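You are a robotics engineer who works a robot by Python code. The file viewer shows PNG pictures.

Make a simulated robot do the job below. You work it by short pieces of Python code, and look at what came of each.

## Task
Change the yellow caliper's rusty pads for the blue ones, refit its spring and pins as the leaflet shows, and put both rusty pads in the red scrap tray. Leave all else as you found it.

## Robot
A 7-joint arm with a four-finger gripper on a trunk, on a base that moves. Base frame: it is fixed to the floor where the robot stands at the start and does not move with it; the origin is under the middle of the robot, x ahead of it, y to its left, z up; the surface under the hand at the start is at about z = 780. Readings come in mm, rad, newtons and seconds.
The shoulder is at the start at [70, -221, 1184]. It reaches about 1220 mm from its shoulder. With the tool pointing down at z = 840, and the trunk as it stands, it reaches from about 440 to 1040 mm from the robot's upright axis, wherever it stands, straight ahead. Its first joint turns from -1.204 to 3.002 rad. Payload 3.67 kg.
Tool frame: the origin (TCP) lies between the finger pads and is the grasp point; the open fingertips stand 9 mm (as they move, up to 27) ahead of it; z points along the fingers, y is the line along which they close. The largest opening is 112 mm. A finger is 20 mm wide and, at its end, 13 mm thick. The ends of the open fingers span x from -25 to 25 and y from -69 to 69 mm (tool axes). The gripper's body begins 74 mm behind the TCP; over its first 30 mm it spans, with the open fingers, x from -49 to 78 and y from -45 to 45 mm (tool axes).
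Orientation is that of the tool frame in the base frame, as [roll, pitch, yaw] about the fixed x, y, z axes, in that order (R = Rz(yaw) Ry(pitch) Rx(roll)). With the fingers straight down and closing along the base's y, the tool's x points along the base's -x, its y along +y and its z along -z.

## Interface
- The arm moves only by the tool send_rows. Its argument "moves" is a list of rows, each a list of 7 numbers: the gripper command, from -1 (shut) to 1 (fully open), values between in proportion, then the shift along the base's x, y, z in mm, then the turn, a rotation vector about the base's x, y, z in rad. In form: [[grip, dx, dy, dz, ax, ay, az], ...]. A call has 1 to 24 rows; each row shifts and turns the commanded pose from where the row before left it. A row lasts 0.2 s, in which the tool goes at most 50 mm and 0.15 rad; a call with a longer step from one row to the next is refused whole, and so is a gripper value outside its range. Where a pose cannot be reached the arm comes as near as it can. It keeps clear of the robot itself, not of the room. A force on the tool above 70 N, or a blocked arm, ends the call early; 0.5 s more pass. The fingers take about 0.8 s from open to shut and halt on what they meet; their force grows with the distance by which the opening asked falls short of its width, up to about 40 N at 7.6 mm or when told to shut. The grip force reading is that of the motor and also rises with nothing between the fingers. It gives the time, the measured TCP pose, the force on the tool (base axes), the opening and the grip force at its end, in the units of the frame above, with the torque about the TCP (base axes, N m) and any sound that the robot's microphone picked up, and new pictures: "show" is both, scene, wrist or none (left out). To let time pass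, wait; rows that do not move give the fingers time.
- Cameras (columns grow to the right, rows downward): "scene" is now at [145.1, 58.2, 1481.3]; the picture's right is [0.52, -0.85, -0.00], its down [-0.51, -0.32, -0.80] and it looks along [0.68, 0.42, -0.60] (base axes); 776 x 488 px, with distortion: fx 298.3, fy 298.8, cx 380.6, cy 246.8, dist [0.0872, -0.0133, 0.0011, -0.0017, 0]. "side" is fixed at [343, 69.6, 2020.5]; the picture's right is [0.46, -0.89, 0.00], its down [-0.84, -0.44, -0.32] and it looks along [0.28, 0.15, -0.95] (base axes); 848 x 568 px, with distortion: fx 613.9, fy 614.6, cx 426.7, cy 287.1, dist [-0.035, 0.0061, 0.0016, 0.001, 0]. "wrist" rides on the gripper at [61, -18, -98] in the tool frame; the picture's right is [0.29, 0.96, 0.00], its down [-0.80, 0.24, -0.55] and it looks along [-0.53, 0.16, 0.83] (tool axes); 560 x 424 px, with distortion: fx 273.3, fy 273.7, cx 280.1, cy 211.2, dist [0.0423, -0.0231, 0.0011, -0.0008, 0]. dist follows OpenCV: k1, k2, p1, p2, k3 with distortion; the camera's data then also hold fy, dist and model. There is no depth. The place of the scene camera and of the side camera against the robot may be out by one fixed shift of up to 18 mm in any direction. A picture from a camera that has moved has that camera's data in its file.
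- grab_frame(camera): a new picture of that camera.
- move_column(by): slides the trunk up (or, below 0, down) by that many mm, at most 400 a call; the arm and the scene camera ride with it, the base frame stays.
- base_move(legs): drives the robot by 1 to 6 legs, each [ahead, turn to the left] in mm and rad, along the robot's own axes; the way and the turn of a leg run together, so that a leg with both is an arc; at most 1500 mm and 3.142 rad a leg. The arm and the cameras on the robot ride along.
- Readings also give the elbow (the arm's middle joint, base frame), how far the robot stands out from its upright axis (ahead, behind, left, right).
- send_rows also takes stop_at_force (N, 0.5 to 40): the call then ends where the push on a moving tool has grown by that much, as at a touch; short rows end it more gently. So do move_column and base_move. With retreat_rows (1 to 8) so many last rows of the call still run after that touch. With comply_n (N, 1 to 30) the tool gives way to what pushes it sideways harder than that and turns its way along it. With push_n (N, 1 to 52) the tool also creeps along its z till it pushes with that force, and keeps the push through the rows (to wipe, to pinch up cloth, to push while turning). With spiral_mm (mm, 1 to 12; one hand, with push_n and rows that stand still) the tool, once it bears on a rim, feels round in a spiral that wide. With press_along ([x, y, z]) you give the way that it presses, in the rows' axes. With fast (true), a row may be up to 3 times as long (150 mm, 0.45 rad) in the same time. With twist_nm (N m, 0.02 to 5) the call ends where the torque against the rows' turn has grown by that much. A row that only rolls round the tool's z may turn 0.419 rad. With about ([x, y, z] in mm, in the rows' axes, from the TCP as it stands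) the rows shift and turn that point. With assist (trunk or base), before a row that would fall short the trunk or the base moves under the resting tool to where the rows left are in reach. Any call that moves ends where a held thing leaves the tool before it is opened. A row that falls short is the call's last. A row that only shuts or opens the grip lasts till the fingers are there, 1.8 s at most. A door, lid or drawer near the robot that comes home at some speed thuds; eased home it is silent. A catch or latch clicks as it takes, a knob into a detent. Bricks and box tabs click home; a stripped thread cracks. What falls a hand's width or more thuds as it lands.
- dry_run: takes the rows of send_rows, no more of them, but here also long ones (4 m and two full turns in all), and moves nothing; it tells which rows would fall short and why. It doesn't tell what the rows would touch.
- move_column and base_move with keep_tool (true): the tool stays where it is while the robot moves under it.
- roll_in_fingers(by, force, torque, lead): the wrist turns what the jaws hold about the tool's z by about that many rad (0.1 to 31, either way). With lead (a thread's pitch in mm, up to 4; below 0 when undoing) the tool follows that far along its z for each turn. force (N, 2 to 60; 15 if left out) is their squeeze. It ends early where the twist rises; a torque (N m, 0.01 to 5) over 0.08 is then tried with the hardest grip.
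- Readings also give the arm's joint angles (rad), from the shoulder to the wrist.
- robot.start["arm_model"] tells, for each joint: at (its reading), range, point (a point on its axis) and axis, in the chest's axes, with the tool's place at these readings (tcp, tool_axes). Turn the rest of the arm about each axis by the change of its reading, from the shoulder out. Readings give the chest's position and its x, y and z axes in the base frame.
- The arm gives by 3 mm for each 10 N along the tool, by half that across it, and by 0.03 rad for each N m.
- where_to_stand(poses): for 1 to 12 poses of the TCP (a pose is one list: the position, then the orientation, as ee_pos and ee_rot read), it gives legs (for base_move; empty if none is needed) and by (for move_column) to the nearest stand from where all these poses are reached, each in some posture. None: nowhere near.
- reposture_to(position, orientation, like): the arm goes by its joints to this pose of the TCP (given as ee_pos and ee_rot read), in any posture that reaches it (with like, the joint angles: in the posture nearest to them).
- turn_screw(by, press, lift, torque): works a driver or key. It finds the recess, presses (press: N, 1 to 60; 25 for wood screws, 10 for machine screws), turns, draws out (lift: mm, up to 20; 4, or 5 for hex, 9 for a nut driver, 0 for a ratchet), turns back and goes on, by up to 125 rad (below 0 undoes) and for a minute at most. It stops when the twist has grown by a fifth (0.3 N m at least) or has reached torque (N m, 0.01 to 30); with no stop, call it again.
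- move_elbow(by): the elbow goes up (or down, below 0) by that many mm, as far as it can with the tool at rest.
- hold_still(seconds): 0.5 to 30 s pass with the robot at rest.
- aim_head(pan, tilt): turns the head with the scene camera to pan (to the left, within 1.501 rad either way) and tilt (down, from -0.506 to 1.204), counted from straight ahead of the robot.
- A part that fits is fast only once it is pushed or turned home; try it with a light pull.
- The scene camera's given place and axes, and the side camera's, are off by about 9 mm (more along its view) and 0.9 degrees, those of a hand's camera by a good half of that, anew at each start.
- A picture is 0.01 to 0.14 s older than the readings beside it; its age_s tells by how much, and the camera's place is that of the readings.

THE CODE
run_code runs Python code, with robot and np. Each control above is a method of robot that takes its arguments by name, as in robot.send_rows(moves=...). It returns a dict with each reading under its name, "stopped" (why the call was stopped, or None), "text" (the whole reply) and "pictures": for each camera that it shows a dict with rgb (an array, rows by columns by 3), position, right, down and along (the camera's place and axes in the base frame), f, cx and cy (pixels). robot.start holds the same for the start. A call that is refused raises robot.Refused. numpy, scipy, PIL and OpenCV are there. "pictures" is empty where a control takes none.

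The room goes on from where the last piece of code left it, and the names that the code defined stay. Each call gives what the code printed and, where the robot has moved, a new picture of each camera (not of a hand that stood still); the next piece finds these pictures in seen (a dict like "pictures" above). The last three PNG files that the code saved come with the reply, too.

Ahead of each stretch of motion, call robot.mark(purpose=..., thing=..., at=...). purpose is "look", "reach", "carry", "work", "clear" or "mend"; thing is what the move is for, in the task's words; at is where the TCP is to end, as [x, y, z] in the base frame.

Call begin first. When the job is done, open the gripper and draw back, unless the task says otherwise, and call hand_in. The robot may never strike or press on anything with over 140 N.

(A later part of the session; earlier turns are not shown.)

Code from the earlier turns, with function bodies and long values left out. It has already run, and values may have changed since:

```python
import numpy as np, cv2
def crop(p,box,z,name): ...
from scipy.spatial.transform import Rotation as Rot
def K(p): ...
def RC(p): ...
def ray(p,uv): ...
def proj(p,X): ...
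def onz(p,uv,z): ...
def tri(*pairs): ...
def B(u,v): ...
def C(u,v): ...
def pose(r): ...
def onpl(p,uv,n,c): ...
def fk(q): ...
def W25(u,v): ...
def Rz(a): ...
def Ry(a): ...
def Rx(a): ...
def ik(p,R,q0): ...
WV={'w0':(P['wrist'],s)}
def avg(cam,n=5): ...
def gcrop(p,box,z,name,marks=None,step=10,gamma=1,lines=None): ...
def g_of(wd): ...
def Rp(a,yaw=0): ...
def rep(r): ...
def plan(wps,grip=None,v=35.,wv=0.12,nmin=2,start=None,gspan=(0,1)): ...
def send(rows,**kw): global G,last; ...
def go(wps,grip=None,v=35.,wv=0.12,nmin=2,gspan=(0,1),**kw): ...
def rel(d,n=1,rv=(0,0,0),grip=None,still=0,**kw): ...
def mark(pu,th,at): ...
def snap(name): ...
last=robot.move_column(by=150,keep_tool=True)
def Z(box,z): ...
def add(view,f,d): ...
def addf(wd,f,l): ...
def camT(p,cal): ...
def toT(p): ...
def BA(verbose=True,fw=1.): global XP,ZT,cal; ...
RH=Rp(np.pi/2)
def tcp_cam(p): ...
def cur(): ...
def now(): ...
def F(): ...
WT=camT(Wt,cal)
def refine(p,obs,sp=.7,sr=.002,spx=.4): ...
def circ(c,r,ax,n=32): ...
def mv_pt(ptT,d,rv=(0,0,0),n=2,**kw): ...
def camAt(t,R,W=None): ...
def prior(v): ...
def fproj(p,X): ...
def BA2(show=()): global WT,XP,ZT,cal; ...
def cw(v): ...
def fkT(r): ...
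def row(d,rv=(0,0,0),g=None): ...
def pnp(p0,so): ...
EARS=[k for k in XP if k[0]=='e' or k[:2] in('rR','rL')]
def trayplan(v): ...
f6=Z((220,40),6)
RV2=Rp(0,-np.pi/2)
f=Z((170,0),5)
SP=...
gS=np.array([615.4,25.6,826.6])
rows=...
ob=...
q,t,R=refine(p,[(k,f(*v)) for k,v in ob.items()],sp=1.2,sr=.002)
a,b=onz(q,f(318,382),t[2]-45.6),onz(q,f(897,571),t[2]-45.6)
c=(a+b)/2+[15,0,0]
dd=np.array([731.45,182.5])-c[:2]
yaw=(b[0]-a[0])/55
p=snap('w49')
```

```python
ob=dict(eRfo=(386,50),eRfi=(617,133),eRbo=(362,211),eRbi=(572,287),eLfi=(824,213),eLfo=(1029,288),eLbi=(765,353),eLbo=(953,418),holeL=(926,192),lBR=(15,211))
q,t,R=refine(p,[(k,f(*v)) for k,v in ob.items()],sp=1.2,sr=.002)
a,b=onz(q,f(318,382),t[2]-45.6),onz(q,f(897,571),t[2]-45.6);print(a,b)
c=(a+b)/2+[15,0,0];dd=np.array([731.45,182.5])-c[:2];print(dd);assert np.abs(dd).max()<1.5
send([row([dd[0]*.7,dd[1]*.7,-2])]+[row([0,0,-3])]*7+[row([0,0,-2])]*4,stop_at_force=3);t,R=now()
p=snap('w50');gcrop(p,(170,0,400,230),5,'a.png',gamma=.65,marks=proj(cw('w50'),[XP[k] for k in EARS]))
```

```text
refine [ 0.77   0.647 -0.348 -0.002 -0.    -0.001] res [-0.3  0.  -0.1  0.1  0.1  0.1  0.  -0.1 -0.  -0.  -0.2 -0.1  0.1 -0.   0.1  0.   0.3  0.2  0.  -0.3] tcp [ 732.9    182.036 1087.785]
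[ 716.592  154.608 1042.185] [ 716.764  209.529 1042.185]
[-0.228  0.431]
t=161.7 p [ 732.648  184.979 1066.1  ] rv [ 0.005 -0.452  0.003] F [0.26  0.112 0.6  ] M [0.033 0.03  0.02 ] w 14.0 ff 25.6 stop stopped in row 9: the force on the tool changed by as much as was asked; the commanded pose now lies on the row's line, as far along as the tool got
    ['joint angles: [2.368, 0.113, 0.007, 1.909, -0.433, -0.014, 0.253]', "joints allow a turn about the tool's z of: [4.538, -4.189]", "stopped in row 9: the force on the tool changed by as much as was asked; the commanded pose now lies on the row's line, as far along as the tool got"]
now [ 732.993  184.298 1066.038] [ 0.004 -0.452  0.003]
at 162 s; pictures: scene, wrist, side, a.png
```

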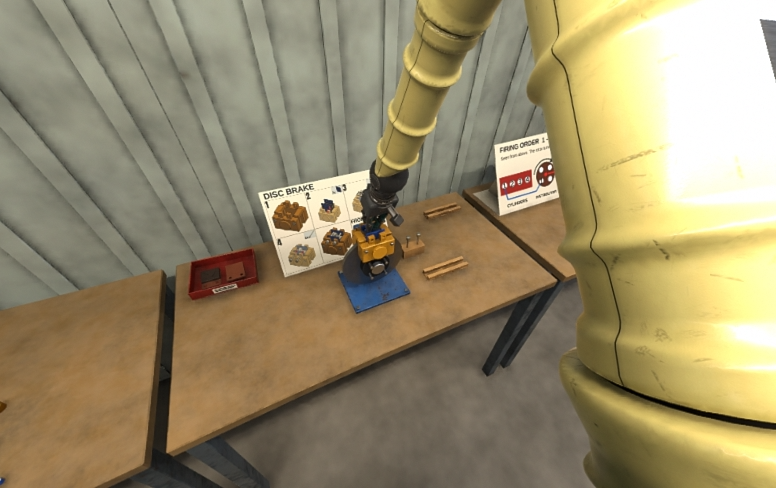

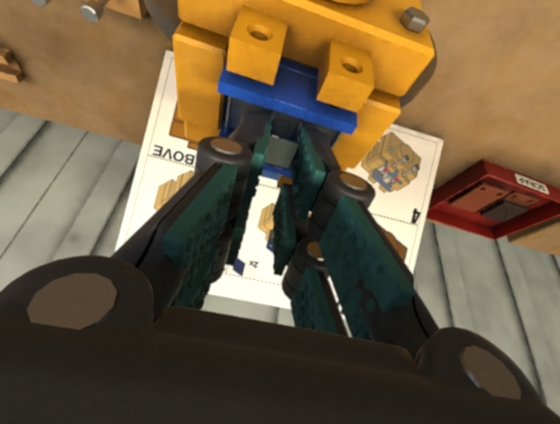

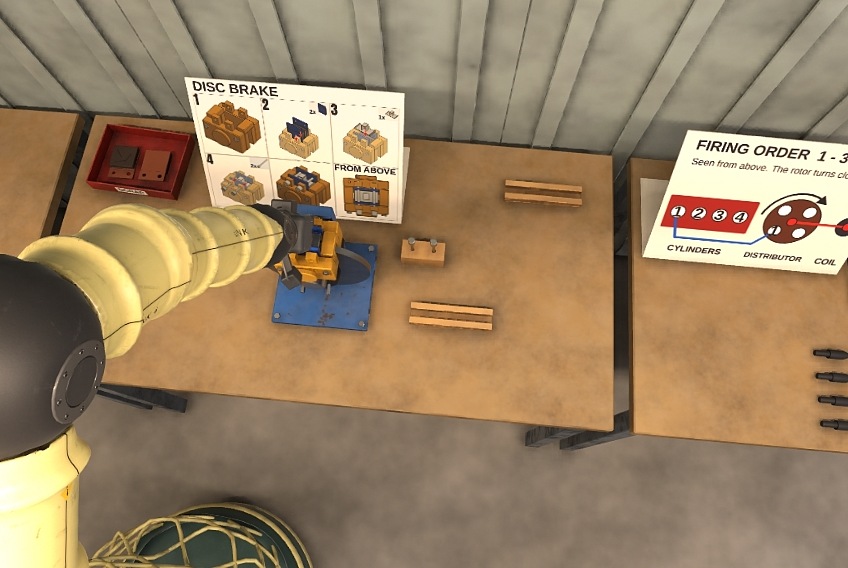

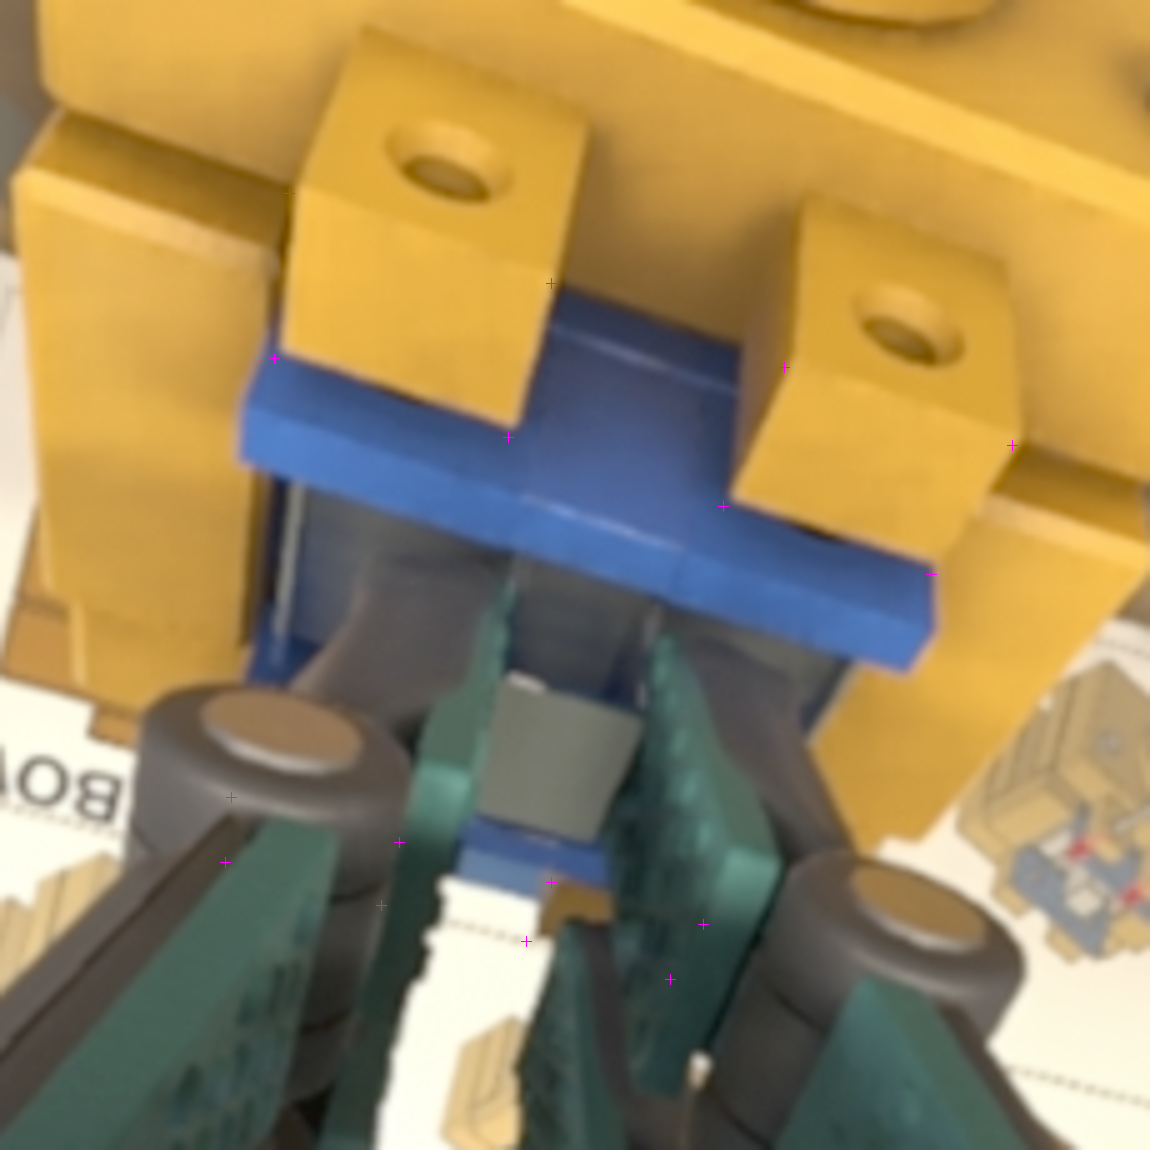

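```python
ob=dict(eRfo=(299,184),eRfi=(556,273),eRbo=(281,350),eRbi=(515,430),eLfi=(791,359),eLfo=(1019,437),eLbi=(730,498),eLbo=(938,566),holeR=(448,161),holeL=(907,325))
q,t,R=refine(p,[(k,f(*v)) for k,v in ob.items()],sp=1.2,sr=.002)
print(onz(q,f(478,820),t[2]-24),onz(q,f(594,843),t[2]-24),t+R@np.array([25,0,27]))
dv=182.4-(t+R@np.array([25,0,27]))[1];print(dv)
send([row([-.1,dv,0])]+[row([0,0,-1.5])]*6,stop_at_force=3);t,R=now()
p=snap('w51');gcrop(p,(170,0,400,230),5,'a.png',gamma=.65,marks=proj(cw('w51'),[XP[k] for k in EARS]))
```

```text
refine [ 0.568  0.744 -0.346  0.     0.    -0.   ] res [-0.4 -0.1  0.5  0.1  0.  -0.2  0.1 -0.4  0.1 -0.2 -0.  -0.1 -0.  -0.  -0.1 -0.  -0.3  0.4  0.1  0.6] tcp [ 733.271  184.273 1066.752]
[ 741.695  179.92  1042.752] [ 740.411  191.379 1042.752] [ 722.593  184.299 1031.539]
-1.898754432216947
t=163.7 p [ 733.642  182.327 1061.2  ] rv [ 0.003 -0.452  0.002] F [-0.017 -0.316  0.2  ] M [-0.     0.054 -0.01 ] w 14.0 ff 26.3 stop stopped in row 7: the force on the tool changed by as much as was asked; the commanded pose now lies on the row's line, as far along as the tool got
    ['joint angles: [2.36, 0.113, 0.003, 1.908, -0.435, -0.005, 0.251]', "joints allow a turn about the tool's z of: [5.934, -5.585]", "stopped in row 7: the force on the tool changed by as much as was asked; the commanded pose now lies on the row's line, as far along as the tool got"]
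now [ 733.435  181.782 1060.716] [ 0.002 -0.452  0.003]
at 164 s; pictures: scene, wrist, side, a.png
```

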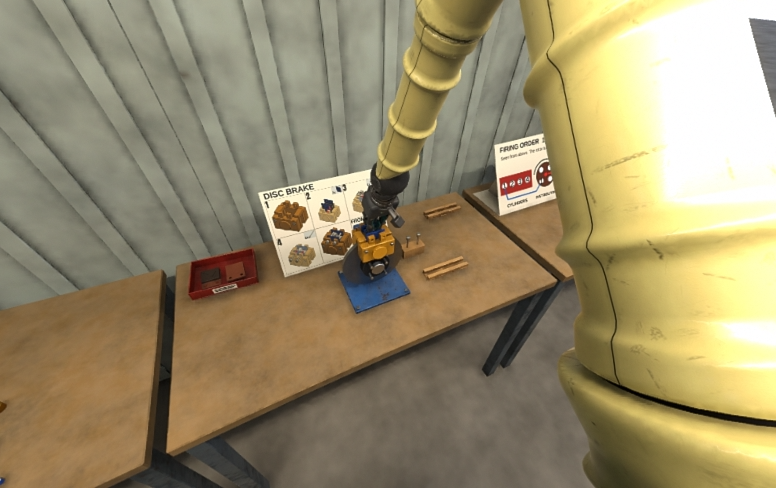

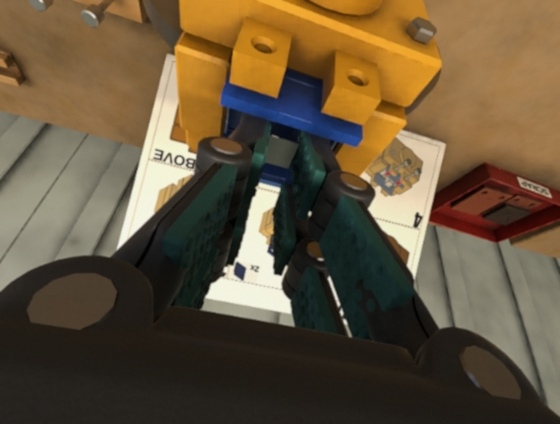

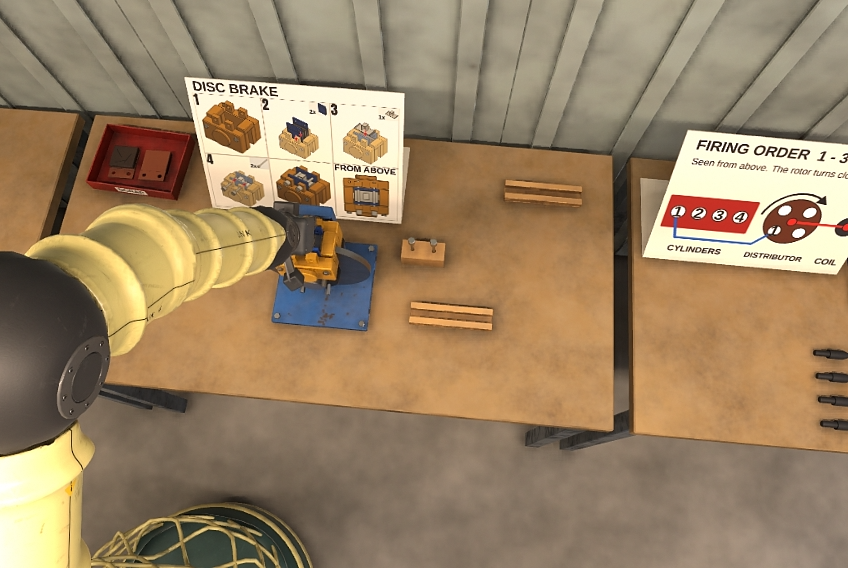

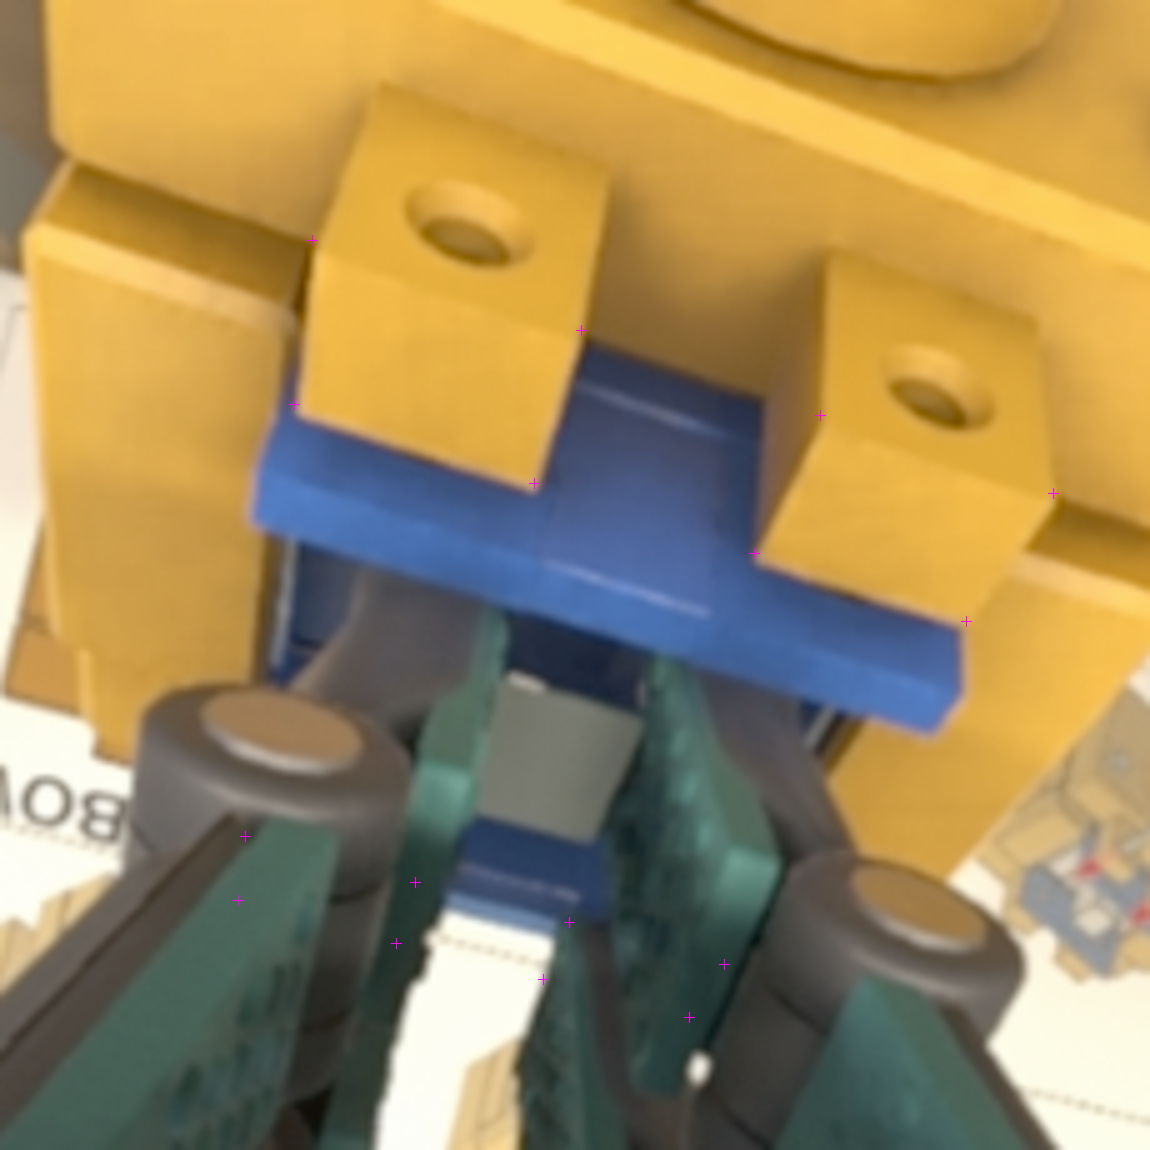

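```python
mark('clear','spring',t+[0,0,28]);rel([0,0,0],grip=g_of(22));rel([0,0,28],3);now()
p=snap('w52');gcrop(p,(170,0,400,230),5,'a.png',gamma=.65,marks=proj(cw('w52'),[XP[k] for k in EARS+['kbR','kbL']]))
gcrop(WV['w16'][0],(130,30,350,200),6,'b.png',gamma=.8)
gcrop(WV['w32'][0],(0,10,150,200),6,'c.png',gamma=.8)
```

```text
t=164.2 p [ 733.754  182.067 1061.   ] rv [ 0.003 -0.452  0.002] F [0.761 0.021 0.7  ] M [-0.043 -0.026  0.   ] w 21.1 ff 0.0 stop None
    ['mean force: [-0.01, -0.09, 0.11]', 'joint angles: [2.36, 0.113, 0.003, 1.906, -0.435, -0.005, 0.25]', "joints allow a turn about the tool's z of: [5.934, -5.585]"]
t=165.4 p [ 732.991  182.584 1087.5  ] rv [ 0.003 -0.452  0.002] F [ 0.409 -0.054  0.8  ] M [-0.009  0.004 -0.01 ] w 21.1 ff 0.1 stop None
    ['joint angles: [2.407, 0.127, 0.012, 1.915, -0.435, -0.049, 0.244]', "joints allow a turn about the tool's z of: [4.538, -4.189]"]
now [ 732.997  181.533 1087.763] [ 0.002 -0.452  0.003]
at 165 s; pictures: scene, wrist, side, a.png, b.png, c.png
```

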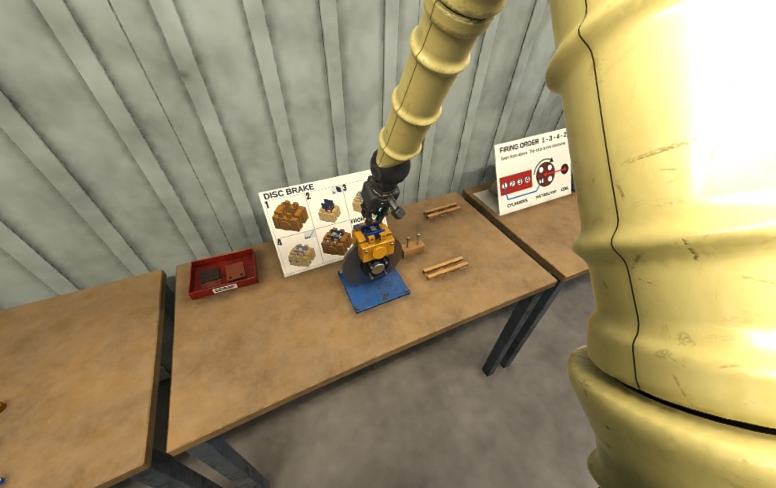

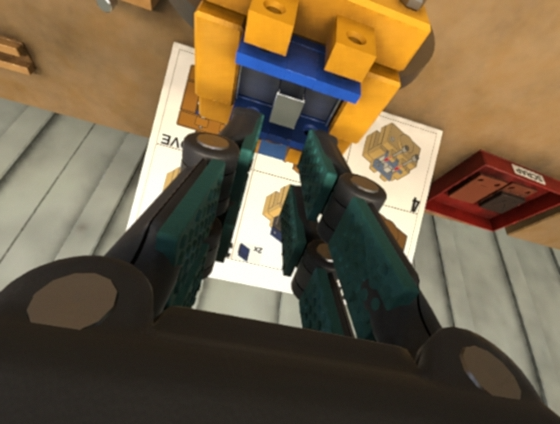

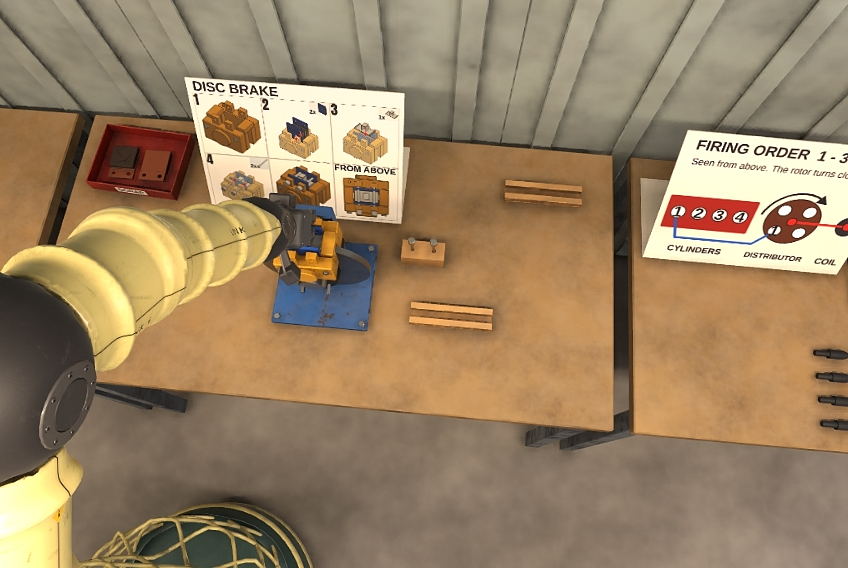

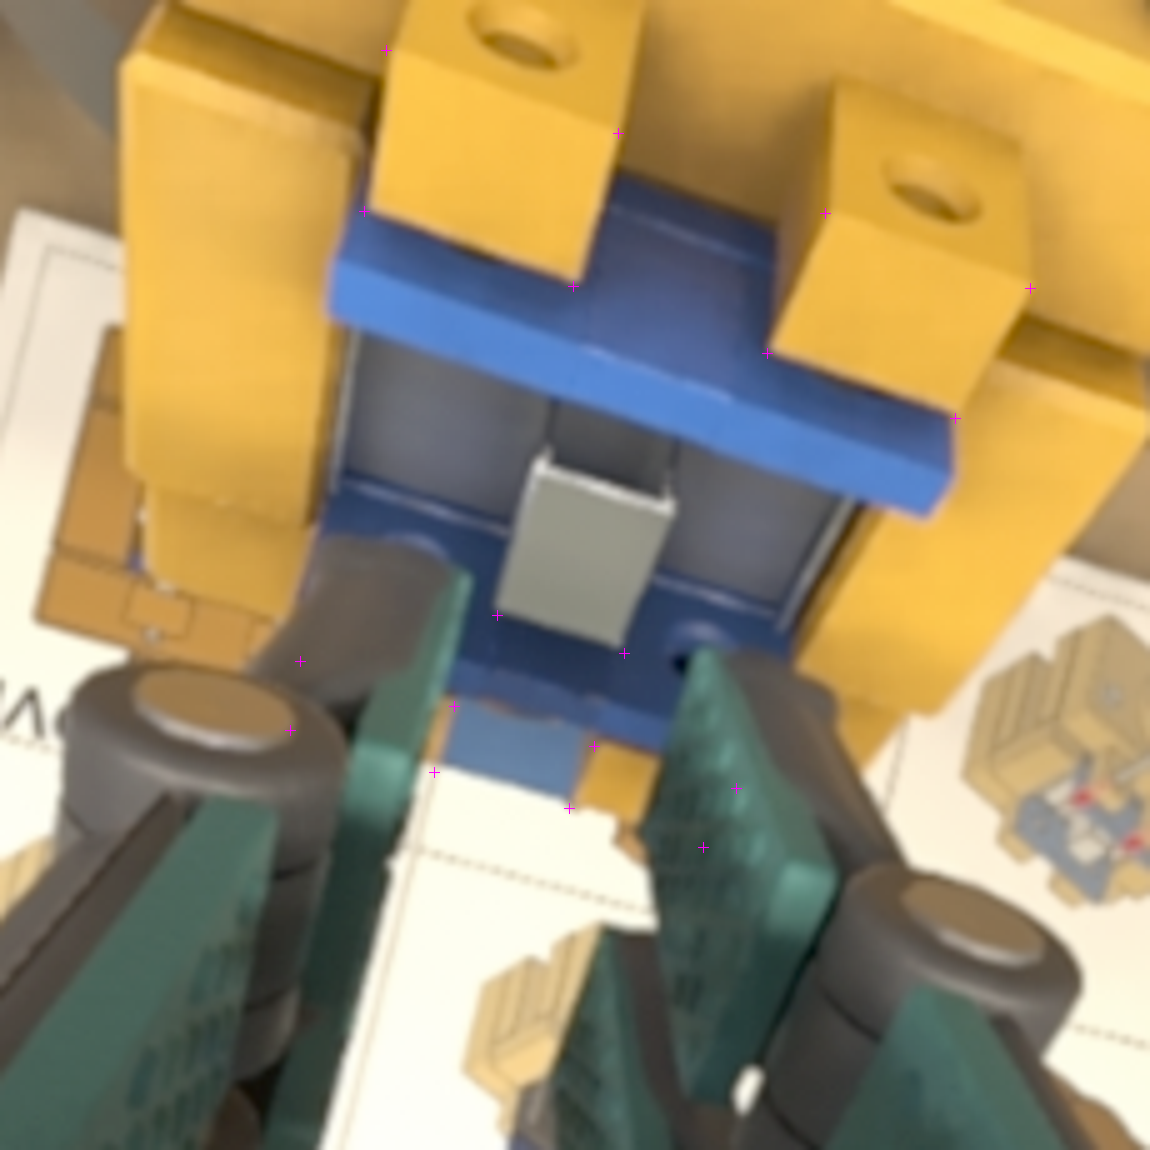

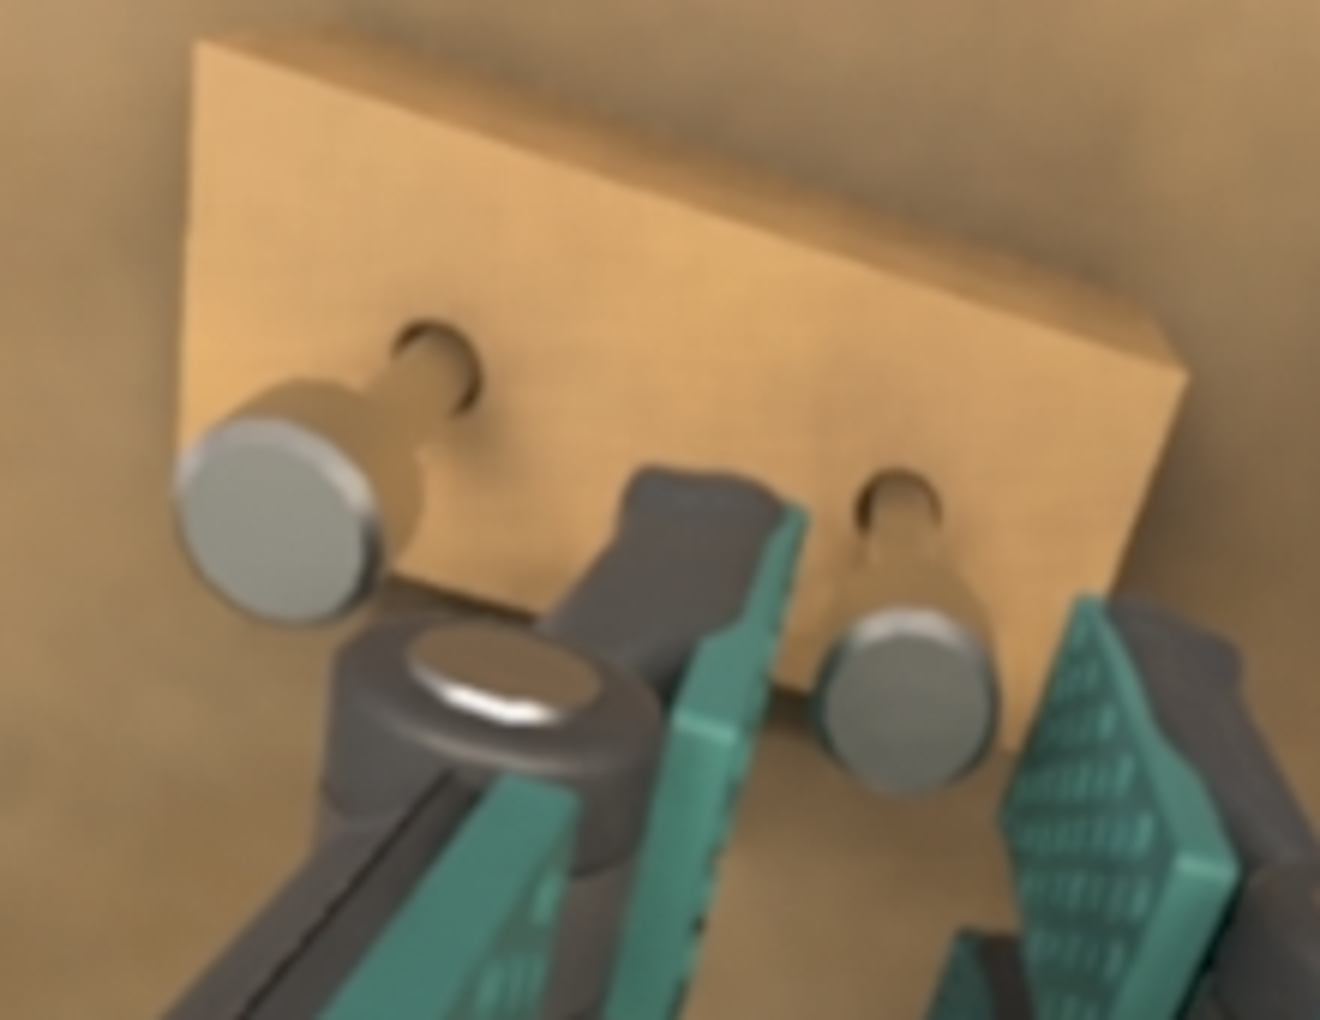

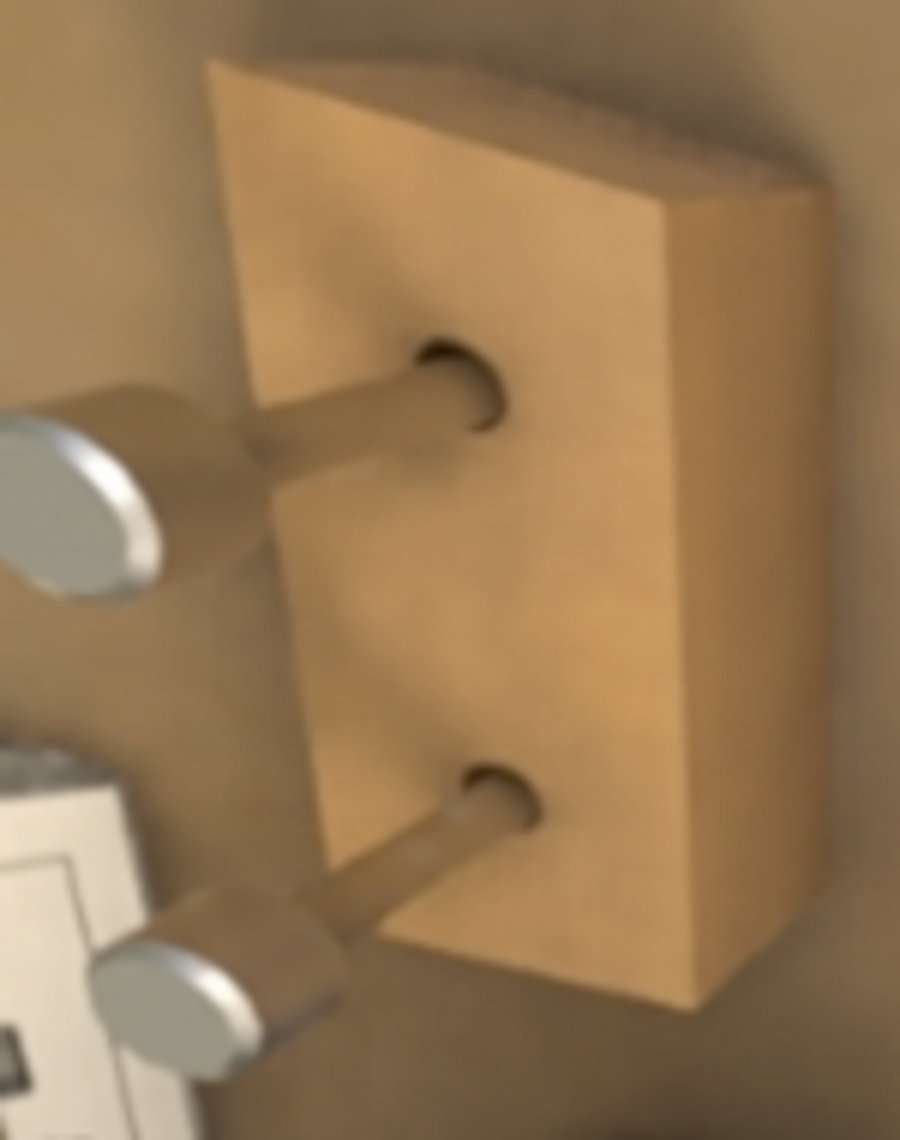

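```python
add('w16',Z((130,30),6),dict(headR=(276,530),headL=(905,712),hR=(436,369),hL=(898,511),blFR=(195,40),blFL=(1190,375)))
add('w32',Z((0,10),6),dict(headL=(167,1013),headR=(55,510),blFR=(665,207),blBR=(208,62),blFL=(694,1012)))
d,vs=BA2(['headR','headL','hR','hL','holeR','holeL','cbR','cbL','pinR','pinL'])
hd=XP['headL'];lean=(hd-XP['hL'])/(hd[2]-801);print(lean)
RgL=Rp(-lean[0]*.8);gpL=np.array([hd[0],(hd[1]+2*XP['hL'][1])/3,hd[2]])-RgL@np.array([15,0,14.5]);print(gpL)
mark('reach','left pin',gpL)
go([([770,80,1075],Rp(.3)),([818,12,965],Rp(.06)),(gpL+[0,0,24],RgL)],grip=g_of(25));now()
p=snap('w53');gcrop(p,(130,30,350,200),6,'a.png',gamma=.8,marks=proj(cw('w53'),[XP[k] for k in('headL','headR','hR','blFR','blFL')]))
```

```text
cal [3.889 3.932 1.428] [ 0.309  0.014 -0.18 ] [ 0.204  0.341  0.408 26.515 25.716 22.914  8.957] rms 0.8472951076173493
headR [810.724 -38.107 871.837]
headL [810.602   5.917 871.935]
hR [811.29  -39.37  819.184]
hL [811.307   5.489 819.211]
holeR [ 693.719  164.413 1025.739]
holeL [ 693.725  200.456 1025.794]
cbR [681.307 141.466 997.48 ]
cbL [681.876 223.378 997.312]
pinR [ 679.908  164.15  1025.724]
pinL [ 680.12   200.23  1025.629]
[-0.01   0.006  0.743]
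[825.486   5.631 886.554]
t=167.9 p [826.143   5.775 913.   ] rv [ 0.001 -0.007 -0.001] F [0.037 0.093 0.8  ] M [0.035 0.008 0.   ] w 24.4 ff 0.0 stop None
    ['joint angles: [1.883, 0.384, 0.19, 1.134, -0.428, -0.778, -0.08]', "joints allow a turn about the tool's z of: [3.84, -3.142]"]
now [826.248   4.91  912.851] [-0.001 -0.008 -0.001]
at 168 s; pictures: scene, wrist, side, a.png
```

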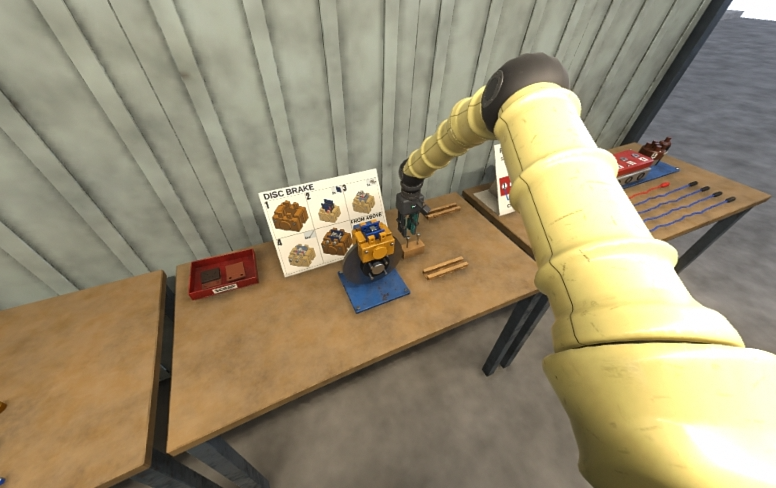

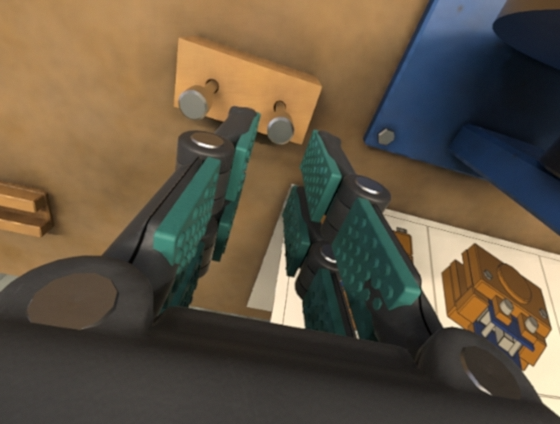

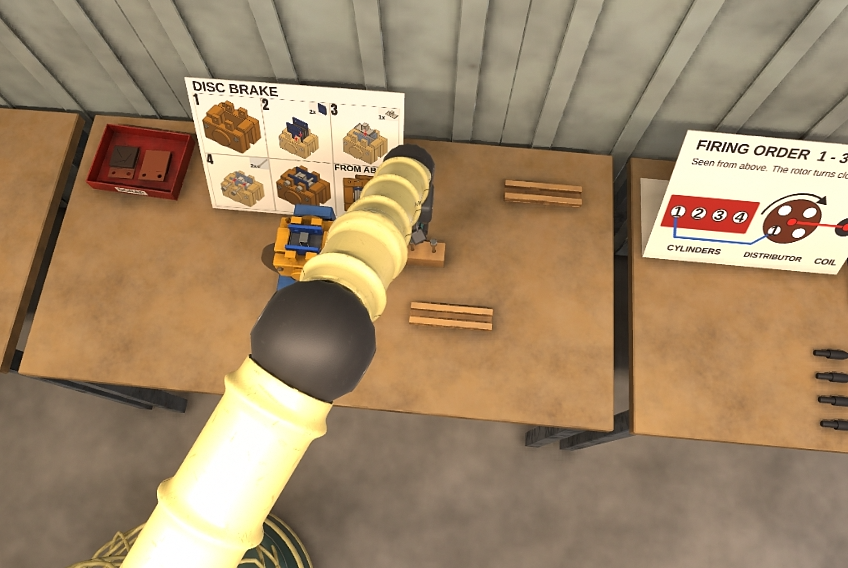

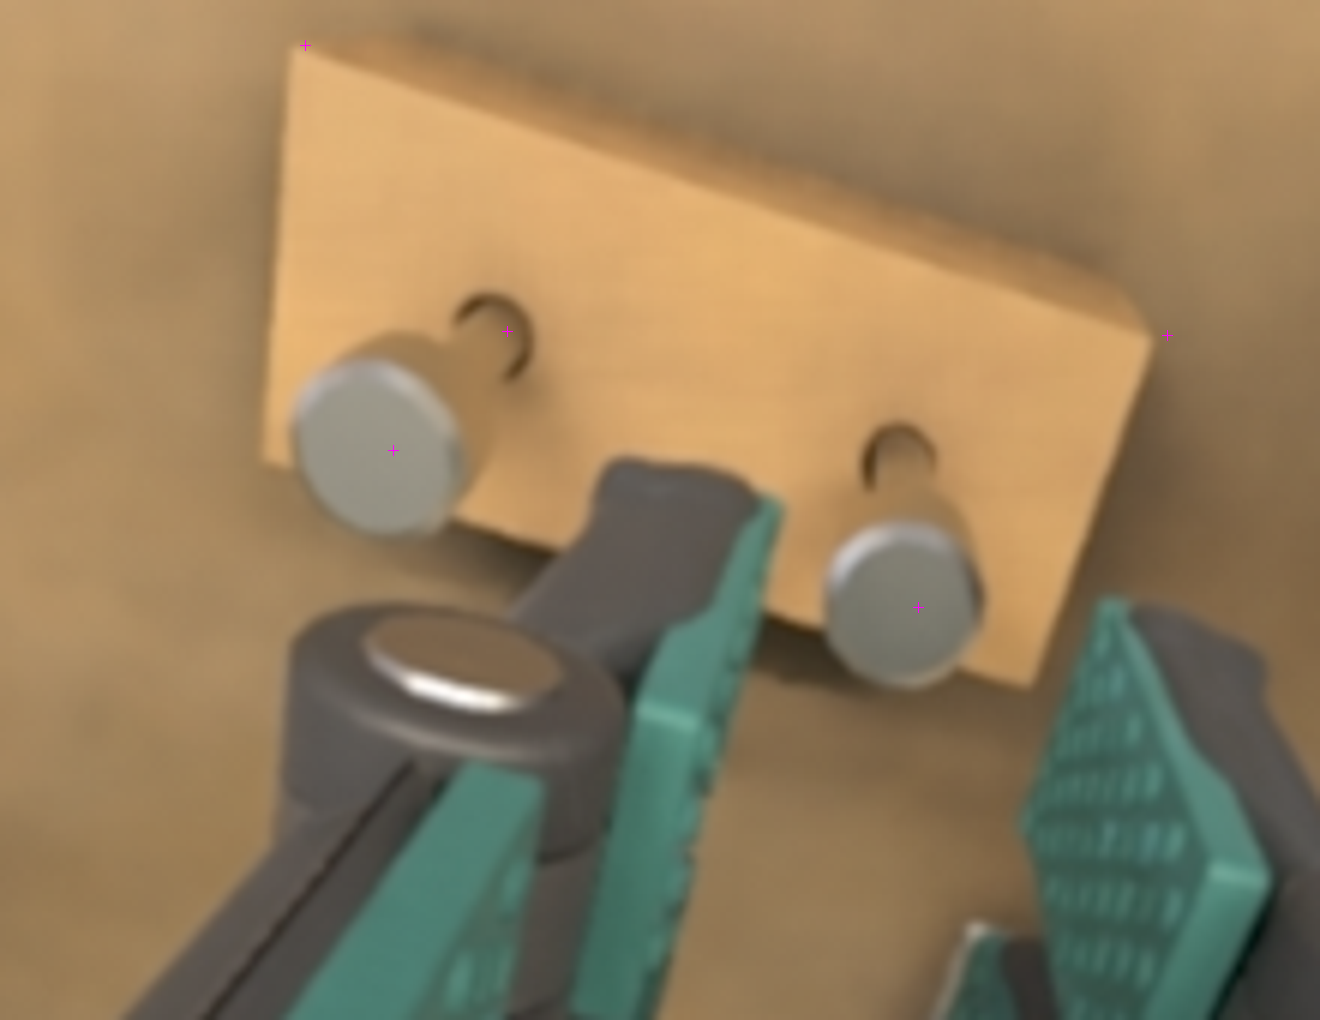

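```python
fb=Z((130,30),6)
ob=dict(headR=(377,455),headL=(903,612),hR=(493,336),hL=(898,462),blFR=(291,48),blFL=(1154,340),blBL=(1030,690),blBR=(262,460))
q,t,R=refine(p,[(k,fb(*v)) for k,v in ob.items()],sp=1.2,sr=.002);add('w53',fb,ob)
dd=gpL+[0,0,.6]-t;print(dd);assert np.abs(dd[:2]).max()<3
send([row([dd[0]/2,dd[1]/2,dd[2]/6])]*2+[row([0,0,dd[2]/6])]*4,stop_at_force=5)
rel([0,0,0],grip=-1,still=1);t,R=now();p=snap('w54')
if abs(last['width']-14)<.8:
    mark('carry','left pin',[665,200.4,1041])
    rel([0,0,50],8,stop_at_force=8);now()
    p=snap('w55');gcrop(p,(255,80,310,170),13,'a.png');gcrop(p,(265,83,300,118),30,'b.png')
```

```text
refine [ 2.41  -0.07  -0.26   0.    -0.002 -0.   ] res [-0.1  0.1 -0.2 -0.1  0.2 -0.3 -0.1 -0.1  0.1  0.1  0.  -0.1  0.3  0.3 -0.1  0.1] tcp [825.419   6.522 912.867]
[  0.067  -0.891 -25.713]
t=169.5 p [825.667   4.028 884.7  ] rv [ 0.001 -0.007 -0.001] F [-0.353 -0.076  0.3  ] M [-0.028  0.011  0.   ] w 24.4 ff 0.1 stop None
    ['joint angles: [1.84, 0.38, 0.195, 1.107, -0.421, -0.761, -0.089]', "joints allow a turn about the tool's z of: [3.84, -3.142]"]
t=170.2 p [825.535   4.51  884.6  ] rv [ 0.001 -0.007 -0.001] F [0.426 0.261 0.9  ] M [ 0.007  0.019 -0.01 ] w 14.3 ff 40.3 stop None
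    ['mean force: [0.32, 0.02, 0.04]', 'joint angles: [1.838, 0.38, 0.197, 1.107, -0.421, -0.761, -0.089]', "joints allow a turn about the tool's z of: [3.84, -3.142]"]
now [826.282   4.549 884.937] [ 0.    -0.007 -0.002]
t=172.7 p [824.791   4.805 936.6  ] rv [ 0.001 -0.007 -0.001] F [ 0.06  -1.207 -0.4  ] M [-0.011  0.026  0.   ] w 14.3 ff 40.2 stop None
    ['joint angles: [1.923, 0.382, 0.176, 1.159, -0.419, -0.791, -0.084]', "joints allow a turn about the tool's z of: [3.84, -3.142]"]
now [825.022   5.065 936.186] [-0.    -0.007 -0.001]
at 173 s; pictures: scene, wrist, side, a.png, b.png
```

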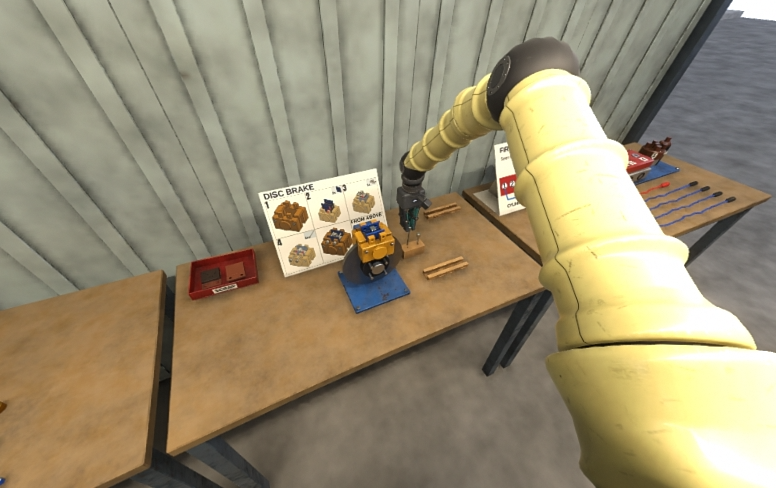

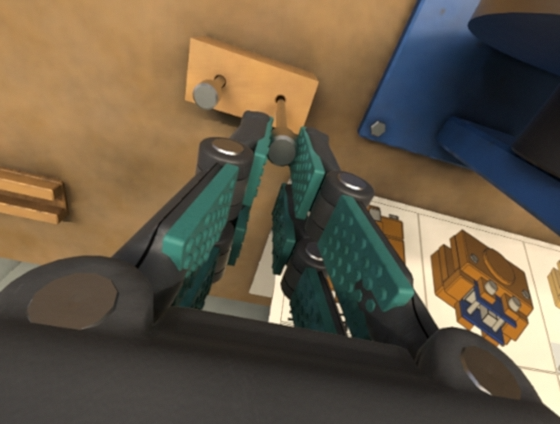

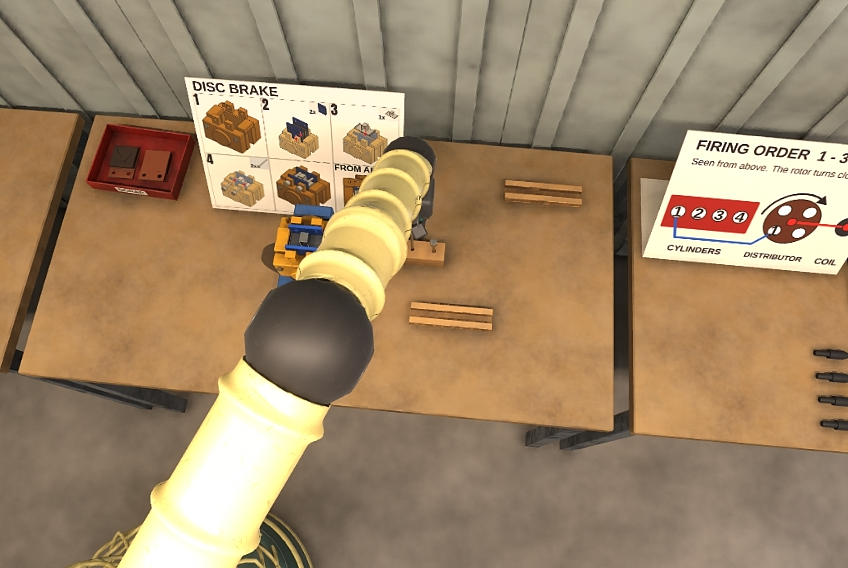

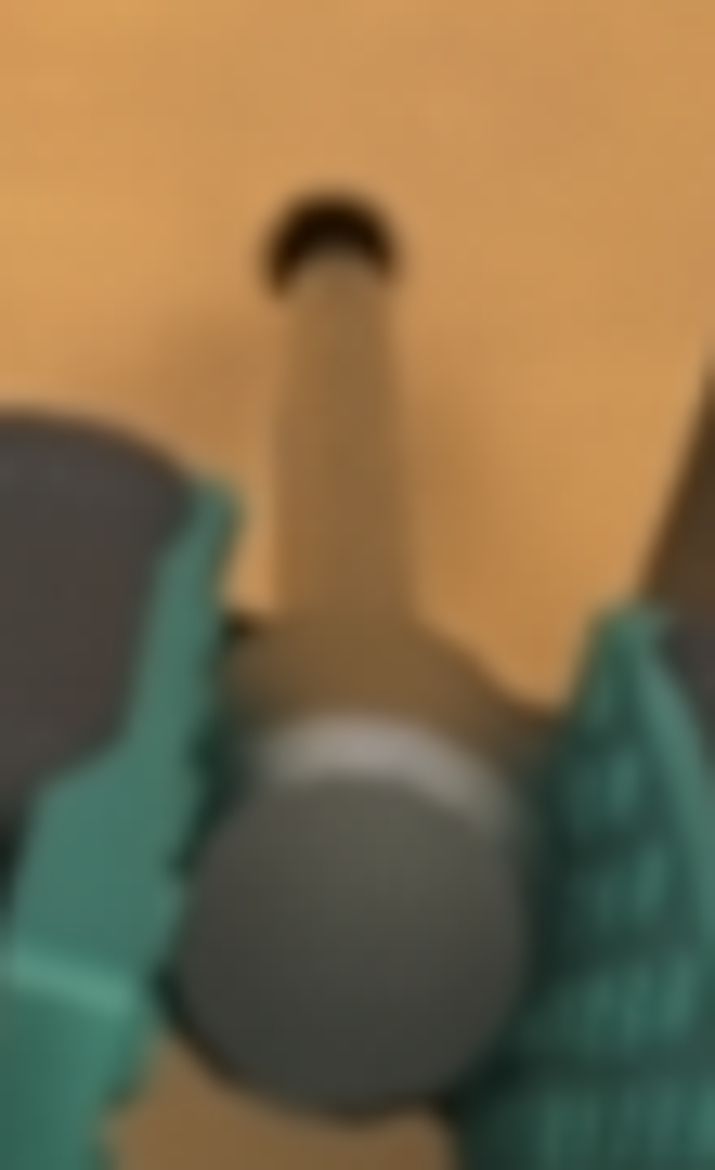

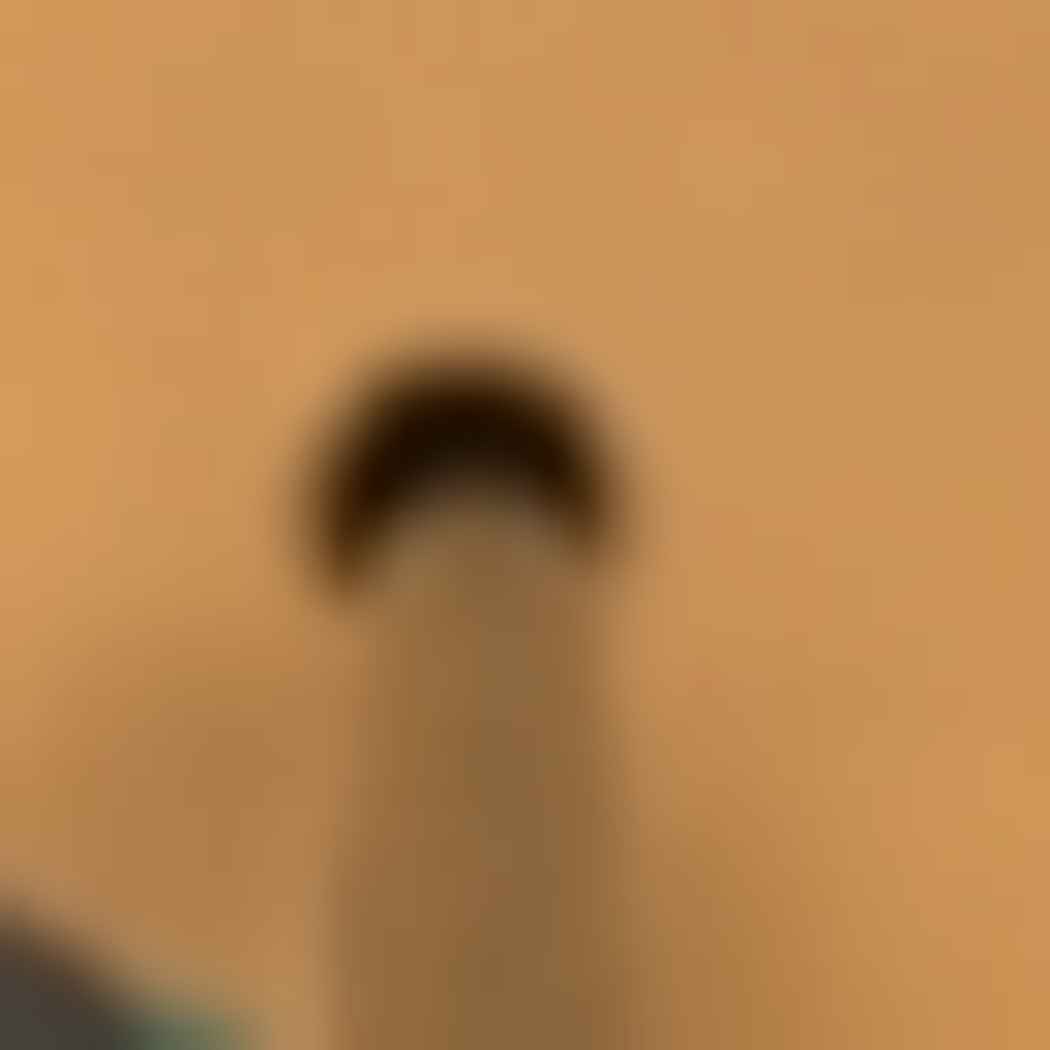

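```python
f30=Z((265,83),30);f13=Z((255,80),13)
tipT=onz(WT,f30(487,612),102.5);hdT=onz(WT,f13(352,940),13);print(tipT,hdT)
def pinpose(hole,gap):
    ax=(tipT-hdT)/np.linalg.norm(tipT-hdT); w=RH@ax; Rr=Rot.from_rotvec(np.cross(w,[1,0,0])*.7).as_matrix()@RH
    return hole-[gap,0,0]-Rr@tipT,Rr
tg_,Rr=pinpose(XP['holeL'],10);print(tg_,Rot.from_matrix(Rr@RH.T).as_rotvec())
rows=plan([([800,5,965],Rp(.1)),([722,5,1000],Rp(.48)),([612,48,1038],Rp(1.08)),([578,120,1048],Rp(1.45)),([577,180,1043],Rr),(tg_,Rr)])
dr=robot.dry_run(moves=rows)['text'];print(dr)
if dr.startswith('every'):
    send(rows);now()
    p=snap('w56');gcrop(p,(185,10,345,170),7,'a.png',gamma=.7,marks=proj(cw('w56'),[XP[k] for k in('cbR','cbL','holeR','eRfo','eRfi','eLfi','eLfo')]));gcrop(p,(265,83,300,118),30,'b.png')
```

```text
[ 15.508   0.077 102.5  ] [15.545  0.042 13.   ]
[ 581.23   200.407 1041.332] [ 0.  0. -0.]
every row is in reach
t=177.1 p [ 580.82   201.642 1040.   ] rv [-0.002 -1.574 -0.001] F [-0.595  0.128 -1.2  ] M [0.026 0.011 0.   ] w 14.3 ff 39.9 stop None
    ['joint angles: [1.951, 0.456, 0.138, 2.327, -0.452, 1.806, -0.438]', "joints allow a turn about the tool's z of: [4.189, -2.443]"]
now [ 581.245  201.658 1038.837] [-0.003 -1.575 -0.002]
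at 177 s; pictures: scene, wrist, side, a.png, b.png
```

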